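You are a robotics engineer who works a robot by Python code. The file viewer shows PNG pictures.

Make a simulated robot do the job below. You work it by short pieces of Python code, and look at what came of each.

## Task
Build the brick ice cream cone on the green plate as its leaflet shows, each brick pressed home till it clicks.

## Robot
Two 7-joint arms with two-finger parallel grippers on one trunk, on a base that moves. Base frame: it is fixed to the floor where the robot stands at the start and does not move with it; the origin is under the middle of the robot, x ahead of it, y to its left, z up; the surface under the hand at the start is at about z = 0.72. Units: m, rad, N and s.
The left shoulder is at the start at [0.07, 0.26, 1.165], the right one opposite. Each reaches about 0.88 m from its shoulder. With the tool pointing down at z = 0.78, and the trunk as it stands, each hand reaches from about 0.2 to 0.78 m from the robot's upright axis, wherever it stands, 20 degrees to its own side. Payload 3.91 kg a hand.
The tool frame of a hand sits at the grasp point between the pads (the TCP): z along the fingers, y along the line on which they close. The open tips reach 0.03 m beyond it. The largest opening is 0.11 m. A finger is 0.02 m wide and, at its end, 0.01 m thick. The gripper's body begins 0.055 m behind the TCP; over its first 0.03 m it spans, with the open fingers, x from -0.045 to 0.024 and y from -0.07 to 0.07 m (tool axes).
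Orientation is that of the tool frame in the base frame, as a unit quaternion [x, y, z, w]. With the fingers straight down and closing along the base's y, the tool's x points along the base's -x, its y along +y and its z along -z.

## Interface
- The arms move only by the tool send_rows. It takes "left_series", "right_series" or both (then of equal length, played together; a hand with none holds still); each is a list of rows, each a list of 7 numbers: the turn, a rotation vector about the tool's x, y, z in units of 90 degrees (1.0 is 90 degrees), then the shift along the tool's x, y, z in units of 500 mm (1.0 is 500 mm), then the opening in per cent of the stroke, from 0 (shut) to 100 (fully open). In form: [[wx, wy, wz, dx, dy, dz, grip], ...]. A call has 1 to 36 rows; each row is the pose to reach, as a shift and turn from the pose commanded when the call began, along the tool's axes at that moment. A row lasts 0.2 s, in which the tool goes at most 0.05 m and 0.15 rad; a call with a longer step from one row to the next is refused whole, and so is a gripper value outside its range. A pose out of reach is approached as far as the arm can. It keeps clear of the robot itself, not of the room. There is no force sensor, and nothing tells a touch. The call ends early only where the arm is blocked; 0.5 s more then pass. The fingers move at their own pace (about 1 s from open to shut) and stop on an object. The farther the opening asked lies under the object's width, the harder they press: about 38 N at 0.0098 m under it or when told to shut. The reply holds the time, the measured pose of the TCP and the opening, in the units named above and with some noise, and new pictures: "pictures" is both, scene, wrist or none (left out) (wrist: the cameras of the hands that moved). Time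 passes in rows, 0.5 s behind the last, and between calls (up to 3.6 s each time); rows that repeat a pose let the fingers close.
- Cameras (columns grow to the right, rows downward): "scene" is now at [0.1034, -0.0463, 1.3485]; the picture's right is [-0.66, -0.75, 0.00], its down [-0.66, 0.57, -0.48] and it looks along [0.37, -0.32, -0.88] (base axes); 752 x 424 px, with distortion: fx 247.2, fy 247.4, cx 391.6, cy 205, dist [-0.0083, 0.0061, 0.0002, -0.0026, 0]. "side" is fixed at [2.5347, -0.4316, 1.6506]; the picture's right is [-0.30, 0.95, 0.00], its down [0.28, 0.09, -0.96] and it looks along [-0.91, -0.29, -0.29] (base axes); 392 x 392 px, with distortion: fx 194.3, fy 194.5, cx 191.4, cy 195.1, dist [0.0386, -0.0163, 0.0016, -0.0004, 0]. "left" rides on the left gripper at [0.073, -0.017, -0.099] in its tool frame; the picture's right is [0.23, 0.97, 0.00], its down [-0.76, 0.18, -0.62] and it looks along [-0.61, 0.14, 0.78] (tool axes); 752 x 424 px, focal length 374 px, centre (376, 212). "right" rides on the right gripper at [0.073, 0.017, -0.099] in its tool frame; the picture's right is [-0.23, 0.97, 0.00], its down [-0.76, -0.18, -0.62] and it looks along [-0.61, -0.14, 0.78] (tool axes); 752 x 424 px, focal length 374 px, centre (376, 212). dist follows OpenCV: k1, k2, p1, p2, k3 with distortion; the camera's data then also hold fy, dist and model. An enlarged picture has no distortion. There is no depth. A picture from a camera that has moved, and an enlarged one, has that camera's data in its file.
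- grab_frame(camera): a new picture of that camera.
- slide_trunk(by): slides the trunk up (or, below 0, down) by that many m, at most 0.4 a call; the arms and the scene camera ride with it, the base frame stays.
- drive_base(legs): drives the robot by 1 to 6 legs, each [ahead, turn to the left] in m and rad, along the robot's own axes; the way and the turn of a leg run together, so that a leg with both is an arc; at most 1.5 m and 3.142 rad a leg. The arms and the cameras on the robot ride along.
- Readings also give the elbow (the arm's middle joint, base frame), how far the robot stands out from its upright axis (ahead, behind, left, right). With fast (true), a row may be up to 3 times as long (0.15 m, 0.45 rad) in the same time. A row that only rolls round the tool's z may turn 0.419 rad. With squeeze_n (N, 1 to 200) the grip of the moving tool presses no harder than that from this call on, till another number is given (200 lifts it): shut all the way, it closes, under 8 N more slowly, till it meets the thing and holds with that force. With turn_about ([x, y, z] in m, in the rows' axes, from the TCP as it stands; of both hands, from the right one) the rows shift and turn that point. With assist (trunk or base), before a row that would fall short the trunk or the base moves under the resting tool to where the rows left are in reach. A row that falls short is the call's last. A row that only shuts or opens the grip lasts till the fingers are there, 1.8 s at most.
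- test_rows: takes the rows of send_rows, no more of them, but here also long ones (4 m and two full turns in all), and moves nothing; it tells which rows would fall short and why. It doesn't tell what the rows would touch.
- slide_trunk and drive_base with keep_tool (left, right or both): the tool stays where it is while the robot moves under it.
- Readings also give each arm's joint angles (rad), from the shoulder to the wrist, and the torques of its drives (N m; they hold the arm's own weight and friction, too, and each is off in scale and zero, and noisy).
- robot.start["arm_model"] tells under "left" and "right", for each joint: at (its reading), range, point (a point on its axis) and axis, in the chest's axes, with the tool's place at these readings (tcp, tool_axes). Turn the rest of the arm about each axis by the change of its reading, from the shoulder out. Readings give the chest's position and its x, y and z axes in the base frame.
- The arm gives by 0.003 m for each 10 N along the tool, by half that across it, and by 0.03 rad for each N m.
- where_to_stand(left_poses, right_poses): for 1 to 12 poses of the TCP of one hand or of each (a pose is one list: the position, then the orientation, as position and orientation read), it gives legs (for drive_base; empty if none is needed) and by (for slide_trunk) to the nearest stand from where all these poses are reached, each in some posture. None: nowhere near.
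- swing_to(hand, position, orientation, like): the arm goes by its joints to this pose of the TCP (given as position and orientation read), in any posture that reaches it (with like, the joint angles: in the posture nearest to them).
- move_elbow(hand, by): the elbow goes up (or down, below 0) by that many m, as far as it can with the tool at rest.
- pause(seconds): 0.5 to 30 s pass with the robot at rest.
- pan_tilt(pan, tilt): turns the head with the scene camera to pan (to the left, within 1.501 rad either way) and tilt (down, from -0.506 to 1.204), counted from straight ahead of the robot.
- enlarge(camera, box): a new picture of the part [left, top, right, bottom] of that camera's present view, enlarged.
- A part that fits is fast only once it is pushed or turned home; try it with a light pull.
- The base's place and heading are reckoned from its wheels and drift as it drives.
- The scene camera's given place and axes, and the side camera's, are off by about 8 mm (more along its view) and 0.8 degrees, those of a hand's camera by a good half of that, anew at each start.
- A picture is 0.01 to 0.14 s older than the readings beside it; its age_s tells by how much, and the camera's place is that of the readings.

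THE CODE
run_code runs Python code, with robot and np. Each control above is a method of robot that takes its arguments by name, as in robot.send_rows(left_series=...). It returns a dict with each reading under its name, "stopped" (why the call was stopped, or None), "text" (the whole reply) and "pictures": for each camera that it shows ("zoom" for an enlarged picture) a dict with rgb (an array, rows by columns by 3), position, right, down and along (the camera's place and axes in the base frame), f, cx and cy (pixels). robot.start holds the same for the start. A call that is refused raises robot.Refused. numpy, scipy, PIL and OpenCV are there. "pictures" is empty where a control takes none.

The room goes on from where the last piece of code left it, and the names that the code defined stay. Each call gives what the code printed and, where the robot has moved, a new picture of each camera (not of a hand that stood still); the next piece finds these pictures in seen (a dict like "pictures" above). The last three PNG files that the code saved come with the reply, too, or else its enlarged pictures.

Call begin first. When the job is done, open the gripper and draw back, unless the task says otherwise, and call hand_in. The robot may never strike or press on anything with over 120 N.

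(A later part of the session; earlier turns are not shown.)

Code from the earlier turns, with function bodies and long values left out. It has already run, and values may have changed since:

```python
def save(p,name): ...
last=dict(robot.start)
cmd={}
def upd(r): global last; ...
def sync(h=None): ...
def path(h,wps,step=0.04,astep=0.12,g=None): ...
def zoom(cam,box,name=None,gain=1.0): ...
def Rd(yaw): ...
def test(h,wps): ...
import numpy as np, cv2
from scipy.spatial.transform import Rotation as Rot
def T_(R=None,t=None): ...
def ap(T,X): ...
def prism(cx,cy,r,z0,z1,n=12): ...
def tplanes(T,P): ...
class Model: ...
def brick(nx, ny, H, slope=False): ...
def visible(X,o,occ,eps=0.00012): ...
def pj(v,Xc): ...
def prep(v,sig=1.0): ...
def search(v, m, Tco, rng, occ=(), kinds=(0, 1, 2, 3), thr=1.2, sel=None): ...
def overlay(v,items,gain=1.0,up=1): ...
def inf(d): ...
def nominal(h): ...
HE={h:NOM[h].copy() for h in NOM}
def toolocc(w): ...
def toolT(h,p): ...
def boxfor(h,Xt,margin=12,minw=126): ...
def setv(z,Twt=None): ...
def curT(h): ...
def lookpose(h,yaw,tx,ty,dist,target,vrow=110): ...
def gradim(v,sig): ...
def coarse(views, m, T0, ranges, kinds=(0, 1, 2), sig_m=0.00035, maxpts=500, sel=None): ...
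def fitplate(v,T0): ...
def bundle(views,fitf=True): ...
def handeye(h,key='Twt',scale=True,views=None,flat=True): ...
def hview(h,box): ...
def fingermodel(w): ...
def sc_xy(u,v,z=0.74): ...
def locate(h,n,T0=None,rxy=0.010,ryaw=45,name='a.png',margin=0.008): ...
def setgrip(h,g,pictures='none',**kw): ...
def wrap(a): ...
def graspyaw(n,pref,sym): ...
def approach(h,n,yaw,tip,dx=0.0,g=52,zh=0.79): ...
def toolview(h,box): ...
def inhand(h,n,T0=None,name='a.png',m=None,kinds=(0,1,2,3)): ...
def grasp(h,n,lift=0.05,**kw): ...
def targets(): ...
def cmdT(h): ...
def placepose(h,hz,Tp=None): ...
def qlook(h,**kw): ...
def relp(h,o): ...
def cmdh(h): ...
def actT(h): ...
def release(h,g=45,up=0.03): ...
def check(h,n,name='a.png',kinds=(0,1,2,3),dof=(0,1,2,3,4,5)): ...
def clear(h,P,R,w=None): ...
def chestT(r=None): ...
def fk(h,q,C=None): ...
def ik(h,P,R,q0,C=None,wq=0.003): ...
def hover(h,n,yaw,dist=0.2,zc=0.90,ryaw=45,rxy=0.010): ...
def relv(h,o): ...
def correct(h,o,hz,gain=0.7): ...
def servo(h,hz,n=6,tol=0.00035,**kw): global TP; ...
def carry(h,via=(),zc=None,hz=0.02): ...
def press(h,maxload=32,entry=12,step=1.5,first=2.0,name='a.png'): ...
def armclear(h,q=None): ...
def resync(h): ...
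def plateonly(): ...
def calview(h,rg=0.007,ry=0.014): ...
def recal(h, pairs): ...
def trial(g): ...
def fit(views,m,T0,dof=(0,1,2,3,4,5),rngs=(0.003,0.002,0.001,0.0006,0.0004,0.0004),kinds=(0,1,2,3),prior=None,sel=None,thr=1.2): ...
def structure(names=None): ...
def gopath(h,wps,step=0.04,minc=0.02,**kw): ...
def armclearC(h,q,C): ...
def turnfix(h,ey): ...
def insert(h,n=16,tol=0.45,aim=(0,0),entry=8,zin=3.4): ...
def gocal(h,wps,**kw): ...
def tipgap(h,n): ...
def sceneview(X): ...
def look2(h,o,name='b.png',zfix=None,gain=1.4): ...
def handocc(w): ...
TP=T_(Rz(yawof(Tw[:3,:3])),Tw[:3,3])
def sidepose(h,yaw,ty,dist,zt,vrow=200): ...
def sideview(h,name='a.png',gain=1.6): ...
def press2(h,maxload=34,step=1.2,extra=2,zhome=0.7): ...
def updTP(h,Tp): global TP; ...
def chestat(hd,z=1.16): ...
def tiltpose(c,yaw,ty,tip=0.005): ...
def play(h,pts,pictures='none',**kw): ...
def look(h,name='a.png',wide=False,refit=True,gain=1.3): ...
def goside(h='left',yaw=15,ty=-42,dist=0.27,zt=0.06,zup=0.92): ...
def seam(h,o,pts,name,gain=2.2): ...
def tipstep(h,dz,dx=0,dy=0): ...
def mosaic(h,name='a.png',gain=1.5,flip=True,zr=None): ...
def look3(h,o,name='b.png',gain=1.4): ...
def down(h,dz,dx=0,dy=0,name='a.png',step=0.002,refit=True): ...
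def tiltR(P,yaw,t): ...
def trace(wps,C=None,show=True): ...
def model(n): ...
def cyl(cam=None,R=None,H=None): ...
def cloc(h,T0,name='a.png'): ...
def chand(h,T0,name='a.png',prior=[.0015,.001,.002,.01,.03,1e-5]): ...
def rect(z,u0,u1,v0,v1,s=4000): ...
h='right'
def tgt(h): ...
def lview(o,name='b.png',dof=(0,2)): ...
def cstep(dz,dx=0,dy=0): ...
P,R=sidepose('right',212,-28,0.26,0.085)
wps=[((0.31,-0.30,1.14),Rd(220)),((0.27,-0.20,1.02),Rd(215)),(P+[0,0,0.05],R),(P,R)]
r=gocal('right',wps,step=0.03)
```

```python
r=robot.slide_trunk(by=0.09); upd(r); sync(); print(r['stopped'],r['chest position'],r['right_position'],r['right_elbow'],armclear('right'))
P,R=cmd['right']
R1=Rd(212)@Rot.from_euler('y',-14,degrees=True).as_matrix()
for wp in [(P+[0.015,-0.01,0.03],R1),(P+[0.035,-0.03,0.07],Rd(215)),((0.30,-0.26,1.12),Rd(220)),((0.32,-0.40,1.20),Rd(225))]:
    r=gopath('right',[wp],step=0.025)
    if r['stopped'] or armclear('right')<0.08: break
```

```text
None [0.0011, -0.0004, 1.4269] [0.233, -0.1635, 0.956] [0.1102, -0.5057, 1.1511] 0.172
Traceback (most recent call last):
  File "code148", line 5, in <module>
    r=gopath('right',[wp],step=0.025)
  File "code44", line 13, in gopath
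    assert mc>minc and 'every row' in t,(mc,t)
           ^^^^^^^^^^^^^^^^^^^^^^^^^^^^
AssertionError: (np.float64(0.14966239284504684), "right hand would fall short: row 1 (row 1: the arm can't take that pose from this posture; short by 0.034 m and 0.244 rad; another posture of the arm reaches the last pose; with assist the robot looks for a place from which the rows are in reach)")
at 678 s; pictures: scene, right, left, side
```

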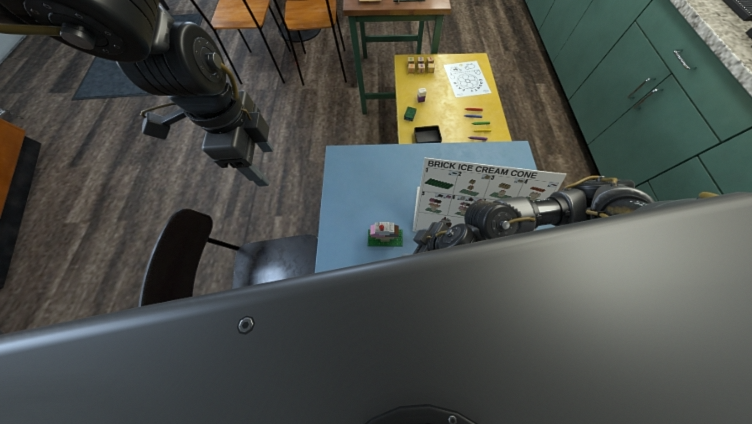

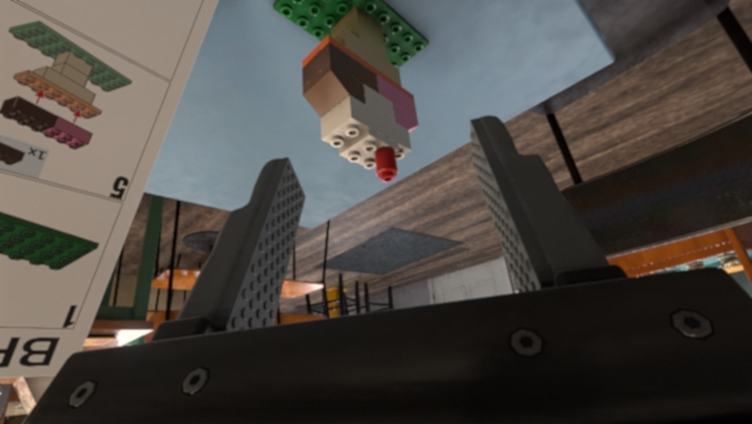

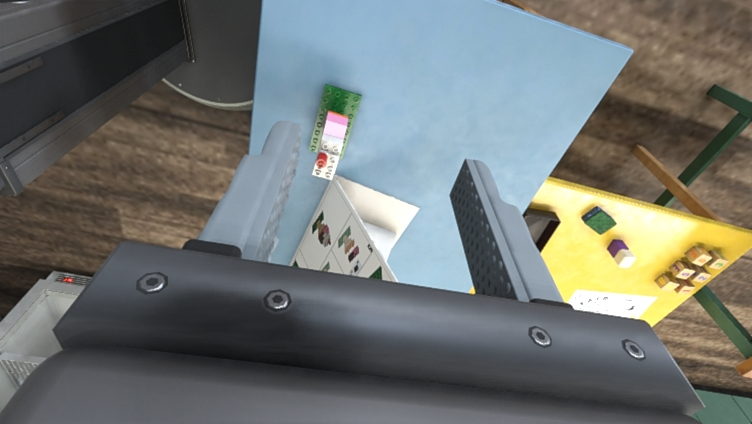

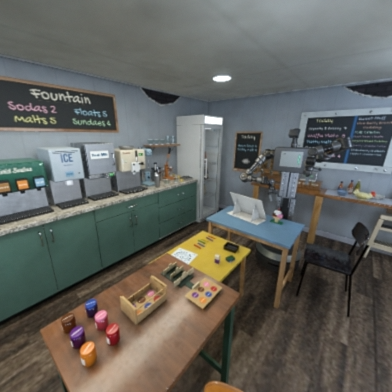

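```python
h='right'; q0=np.array(last['right_joint angles']); print(q0)
P,R=cmd['right']
Rt=lambda y,t: Rd(y)@Rot.from_euler('y',t,degrees=True).as_matrix()
opts={'up':[(P+[0,0,0.05],R),(P+[0.03,0,0.12],R)],
'fwdup':[(P+[0.04,0,0.04],R),(P+[0.08,-0.02,0.12],R),((0.33,-0.25,1.16),Rt(215,-10))],
'fwdup2':[(P+[0.03,0.01,0.05],R),(P+[0.06,0.0,0.11],Rt(220,-20)),((0.33,-0.22,1.14),Rt(230,0))],
'yaw':[(P+[0.02,0,0.03],Rt(230,-28)),(P+[0.06,-0.02,0.10],Rt(245,-20)),((0.33,-0.25,1.16),Rt(245,0))]}
for k,wps in opts.items():
    wps=[(np.array(p),r_) for p,r_ in wps]
    print(k,trace(wps),round(min(clear(h,p,r) for p,r,g in path(h,wps,step=0.04)),3),test(h,wps)[:200])
```

```text
[ 0.524  0.646 -1.536  2.295 -0.621 -1.248  1.457]
0 [ 0.23 -0.16  0.98] [ 1.16  0.33 -2.26  2.37 -0.72 -1.28  2.32] 0.0 [ 0.3  -0.45  1.26]
3 [ 0.26 -0.16  1.08] [ 1.71 -0.09 -2.56  2.5  -0.56 -1.1   2.86] 0.058 [ 0.38 -0.31  1.45]
up 0.05769219089482178 0.162 right hand would fall short: row 2 (row 2: joint 3, 4, 7 at its end (1 is at the shoulder); short by 0.048 m and 0.017 rad; the last pose is in reach with the trunk moved by -0.45 m; with assist the r
0 [ 0.25 -0.16  0.98] [ 0.86  0.5  -1.77  2.32 -1.07 -1.21  2.18] 0.0 [ 0.22 -0.48  1.2 ]
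3 [ 0.3  -0.18  1.05] [ 1.25  0.36 -1.88  2.45 -1.35 -0.98  2.76] 0.0 [ 0.31 -0.46  1.3 ]
6 [ 0.32 -0.23  1.13] [ 1.57  0.47 -1.75  2.48 -1.34 -0.4   2.71] 0.0 [ 0.31 -0.49  1.42]
7 [ 0.33 -0.25  1.16] [ 1.67  0.51 -1.72  2.44 -1.36 -0.18  2.63] 0.0 [ 0.3  -0.51  1.45]
fwdup 0.0001741342018434567 0.141 every row is in reach
0 [ 0.25 -0.16  0.98] [ 1.    0.39 -1.96  2.35 -1.12 -1.23  2.44] 0.0 [ 0.27 -0.46  1.22]
3 [ 0.29 -0.16  1.07] [ 1.44  0.24 -1.96  2.44 -1.24 -0.73  2.73] 0.0 [ 0.35 -0.42  1.37]
6 [ 0.32 -0.21  1.12] [ 1.66  0.31 -1.87  2.35 -1.27 -0.21  2.5 ] 0.0 [ 0.34 -0.44  1.45]
7 [ 0.33 -0.22  1.14] [ 1.72  0.31 -1.86  2.3  -1.3  -0.06  2.41] 0.0 [ 0.34 -0.44  1.47]
fwdup2 0.0002839785212979707 0.15 every row is in reach
0 [ 0.24 -0.16  0.97] [ 0.67  0.62 -1.61  2.31 -0.82 -1.16  1.65] 0.0 [ 0.15 -0.51  1.17]
3 [ 0.27 -0.17  1.01] [ 0.98  0.56 -1.67  2.36 -1.12 -0.85  1.85] 0.0 [ 0.23 -0.51  1.24]
6 [ 0.3  -0.2   1.08] [ 1.33  0.48 -1.66  2.39 -1.35 -0.41  2.03] 0.0 [ 0.3  -0.5   1.34]
9 [ 0.33 -0.25  1.16] [ 1.66  0.43 -1.69  2.33 -1.46 -0.    2.09] 0.0 [ 0.32 -0.48  1.45]
yaw 4.2590396738126534e-05 0.143 every row is in reach
at 678 s; pictures: scene, side
```

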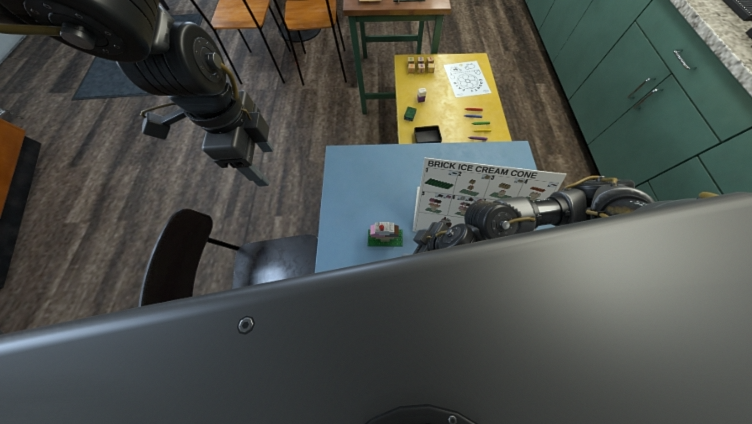

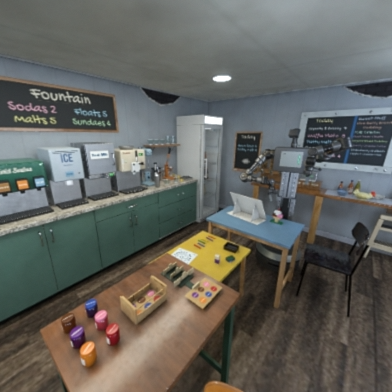

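```python
for wp in opts['yaw']+[((0.32,-0.45,1.27),Rd(230))]:
    r=gopath('right',[wp],step=0.025)
    if r['stopped'] or armclear('right')<0.08: print('halt'); break
gopath('left',[((0.45,0.25,1.25),Rd(80))])
setgrip('left',100); setgrip('right',100)
r=robot.pause(seconds=3); upd(r)
z=zoom('scene',[340,130,600,277]); im=np.clip(z['rgb']*1.4,0,255).astype(np.uint8).copy()
for X in [(0.329,-0.222,0.7205),(0.451,-0.302,0.987),(0.219,-0.641,0.987),tuple(ap(TP,np.array([-0.064,-0.032,0]))),tuple(ap(TP,np.array([0.064,-0.032,0])))]:
    d=np.array(X)-np.array(z['position']); w=d@np.array(z['along']); cv2.circle(im,(int(z['cx']+z['f']*(d@np.array(z['right']))/w),int(z['cy']+z['f']*(d@np.array(z['down']))/w)),4,(255,255,0),1)
save(im,'a.png')
z2=zoom('scene',[325,198,451,269],'b.png',1.5)
print(r['left_position'],r['right_position'],r['left_width'],r['right_width'],r['robot x, y, heading'])
```

```text
clear 0.15 arm 0.174 [0.796, 0.62, -1.606, 2.334, -0.956, -0.976, 1.644] [0.1834, -0.5144, 1.1989] [-1.  -0.7  2.5]
clear 0.148 arm 0.214 [1.237, 0.506, -1.681, 2.372, -1.243, -0.541, 1.915] [0.2811, -0.5012, 1.3125] [1.9 1.2 2.4]
clear 0.143 arm 0.276 [1.817, 0.391, -1.913, 2.332, -1.239, 0.0, 2.091] [0.3143, -0.4699, 1.506] [ 1.2  0.9 -0.4]
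clear 0.165 arm 0.361 [2.286, 0.911, -2.164, 2.215, -1.318, 0.333, 1.667] [0.1304, -0.5938, 1.5807] [-1.7  1.1  2.3]
clear 0.448 arm 0.621 [2.274, 0.974, -2.147, 2.4, -1.311, 0.272, 1.426] [0.3893, 0.4786, 1.5631] [0.6 0.8 0.4]
[0.4503, 0.2513, 1.2504] [0.3188, -0.4497, 1.2724] 0.11 0.1096 [0.0015, -0.0004, -0.252]
at 692 s; pictures: scene, right, left, side, a.png, b.png
```

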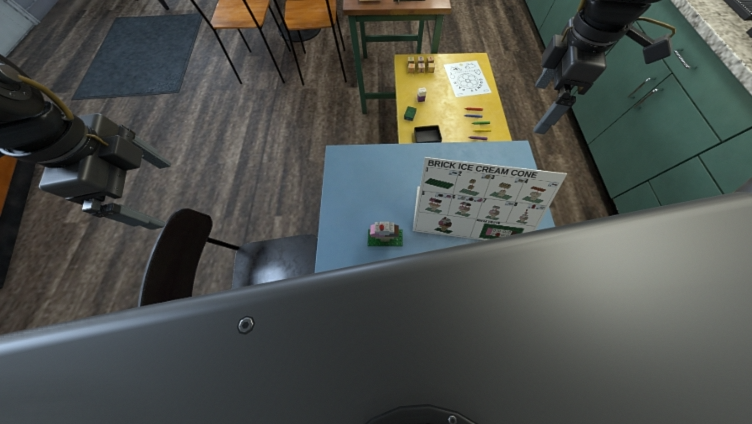

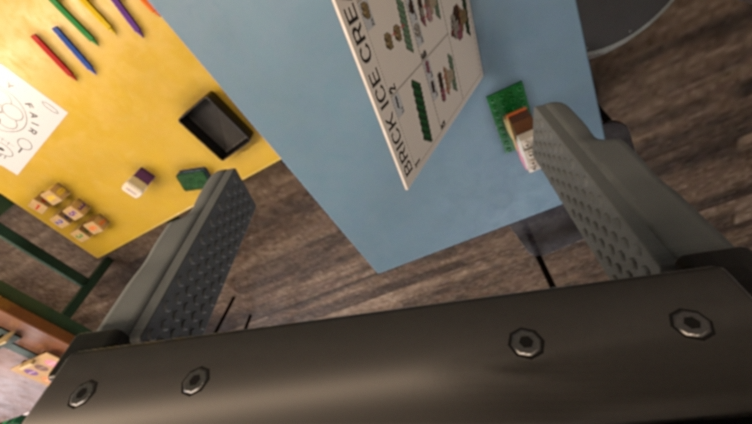

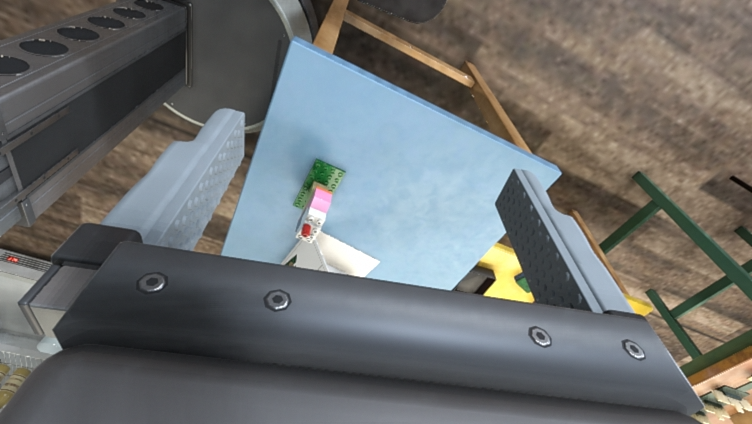

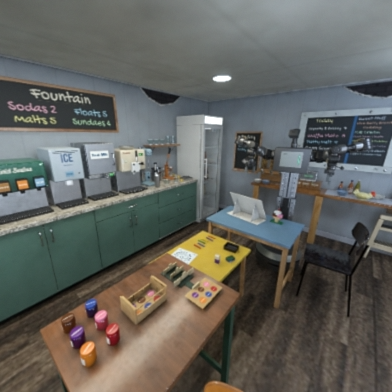

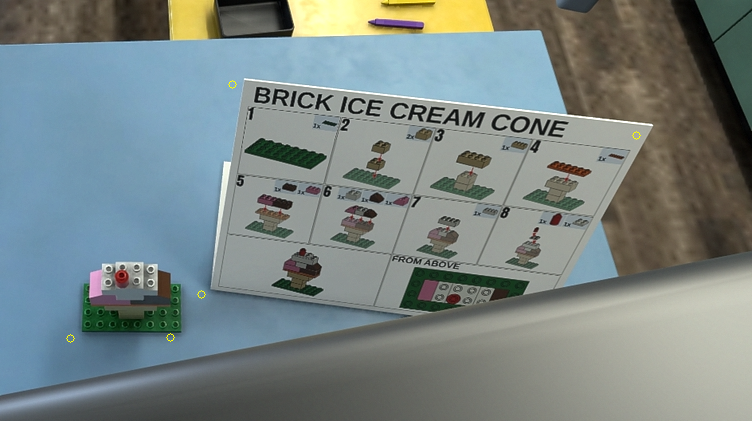

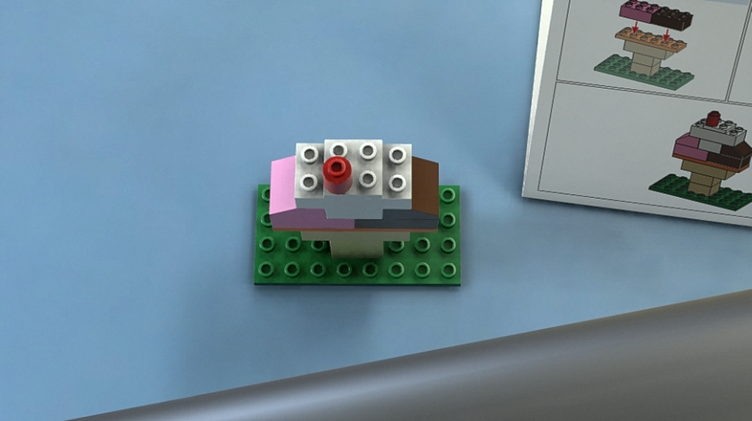

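Request:
hand_in()

```text
Handed in.
```

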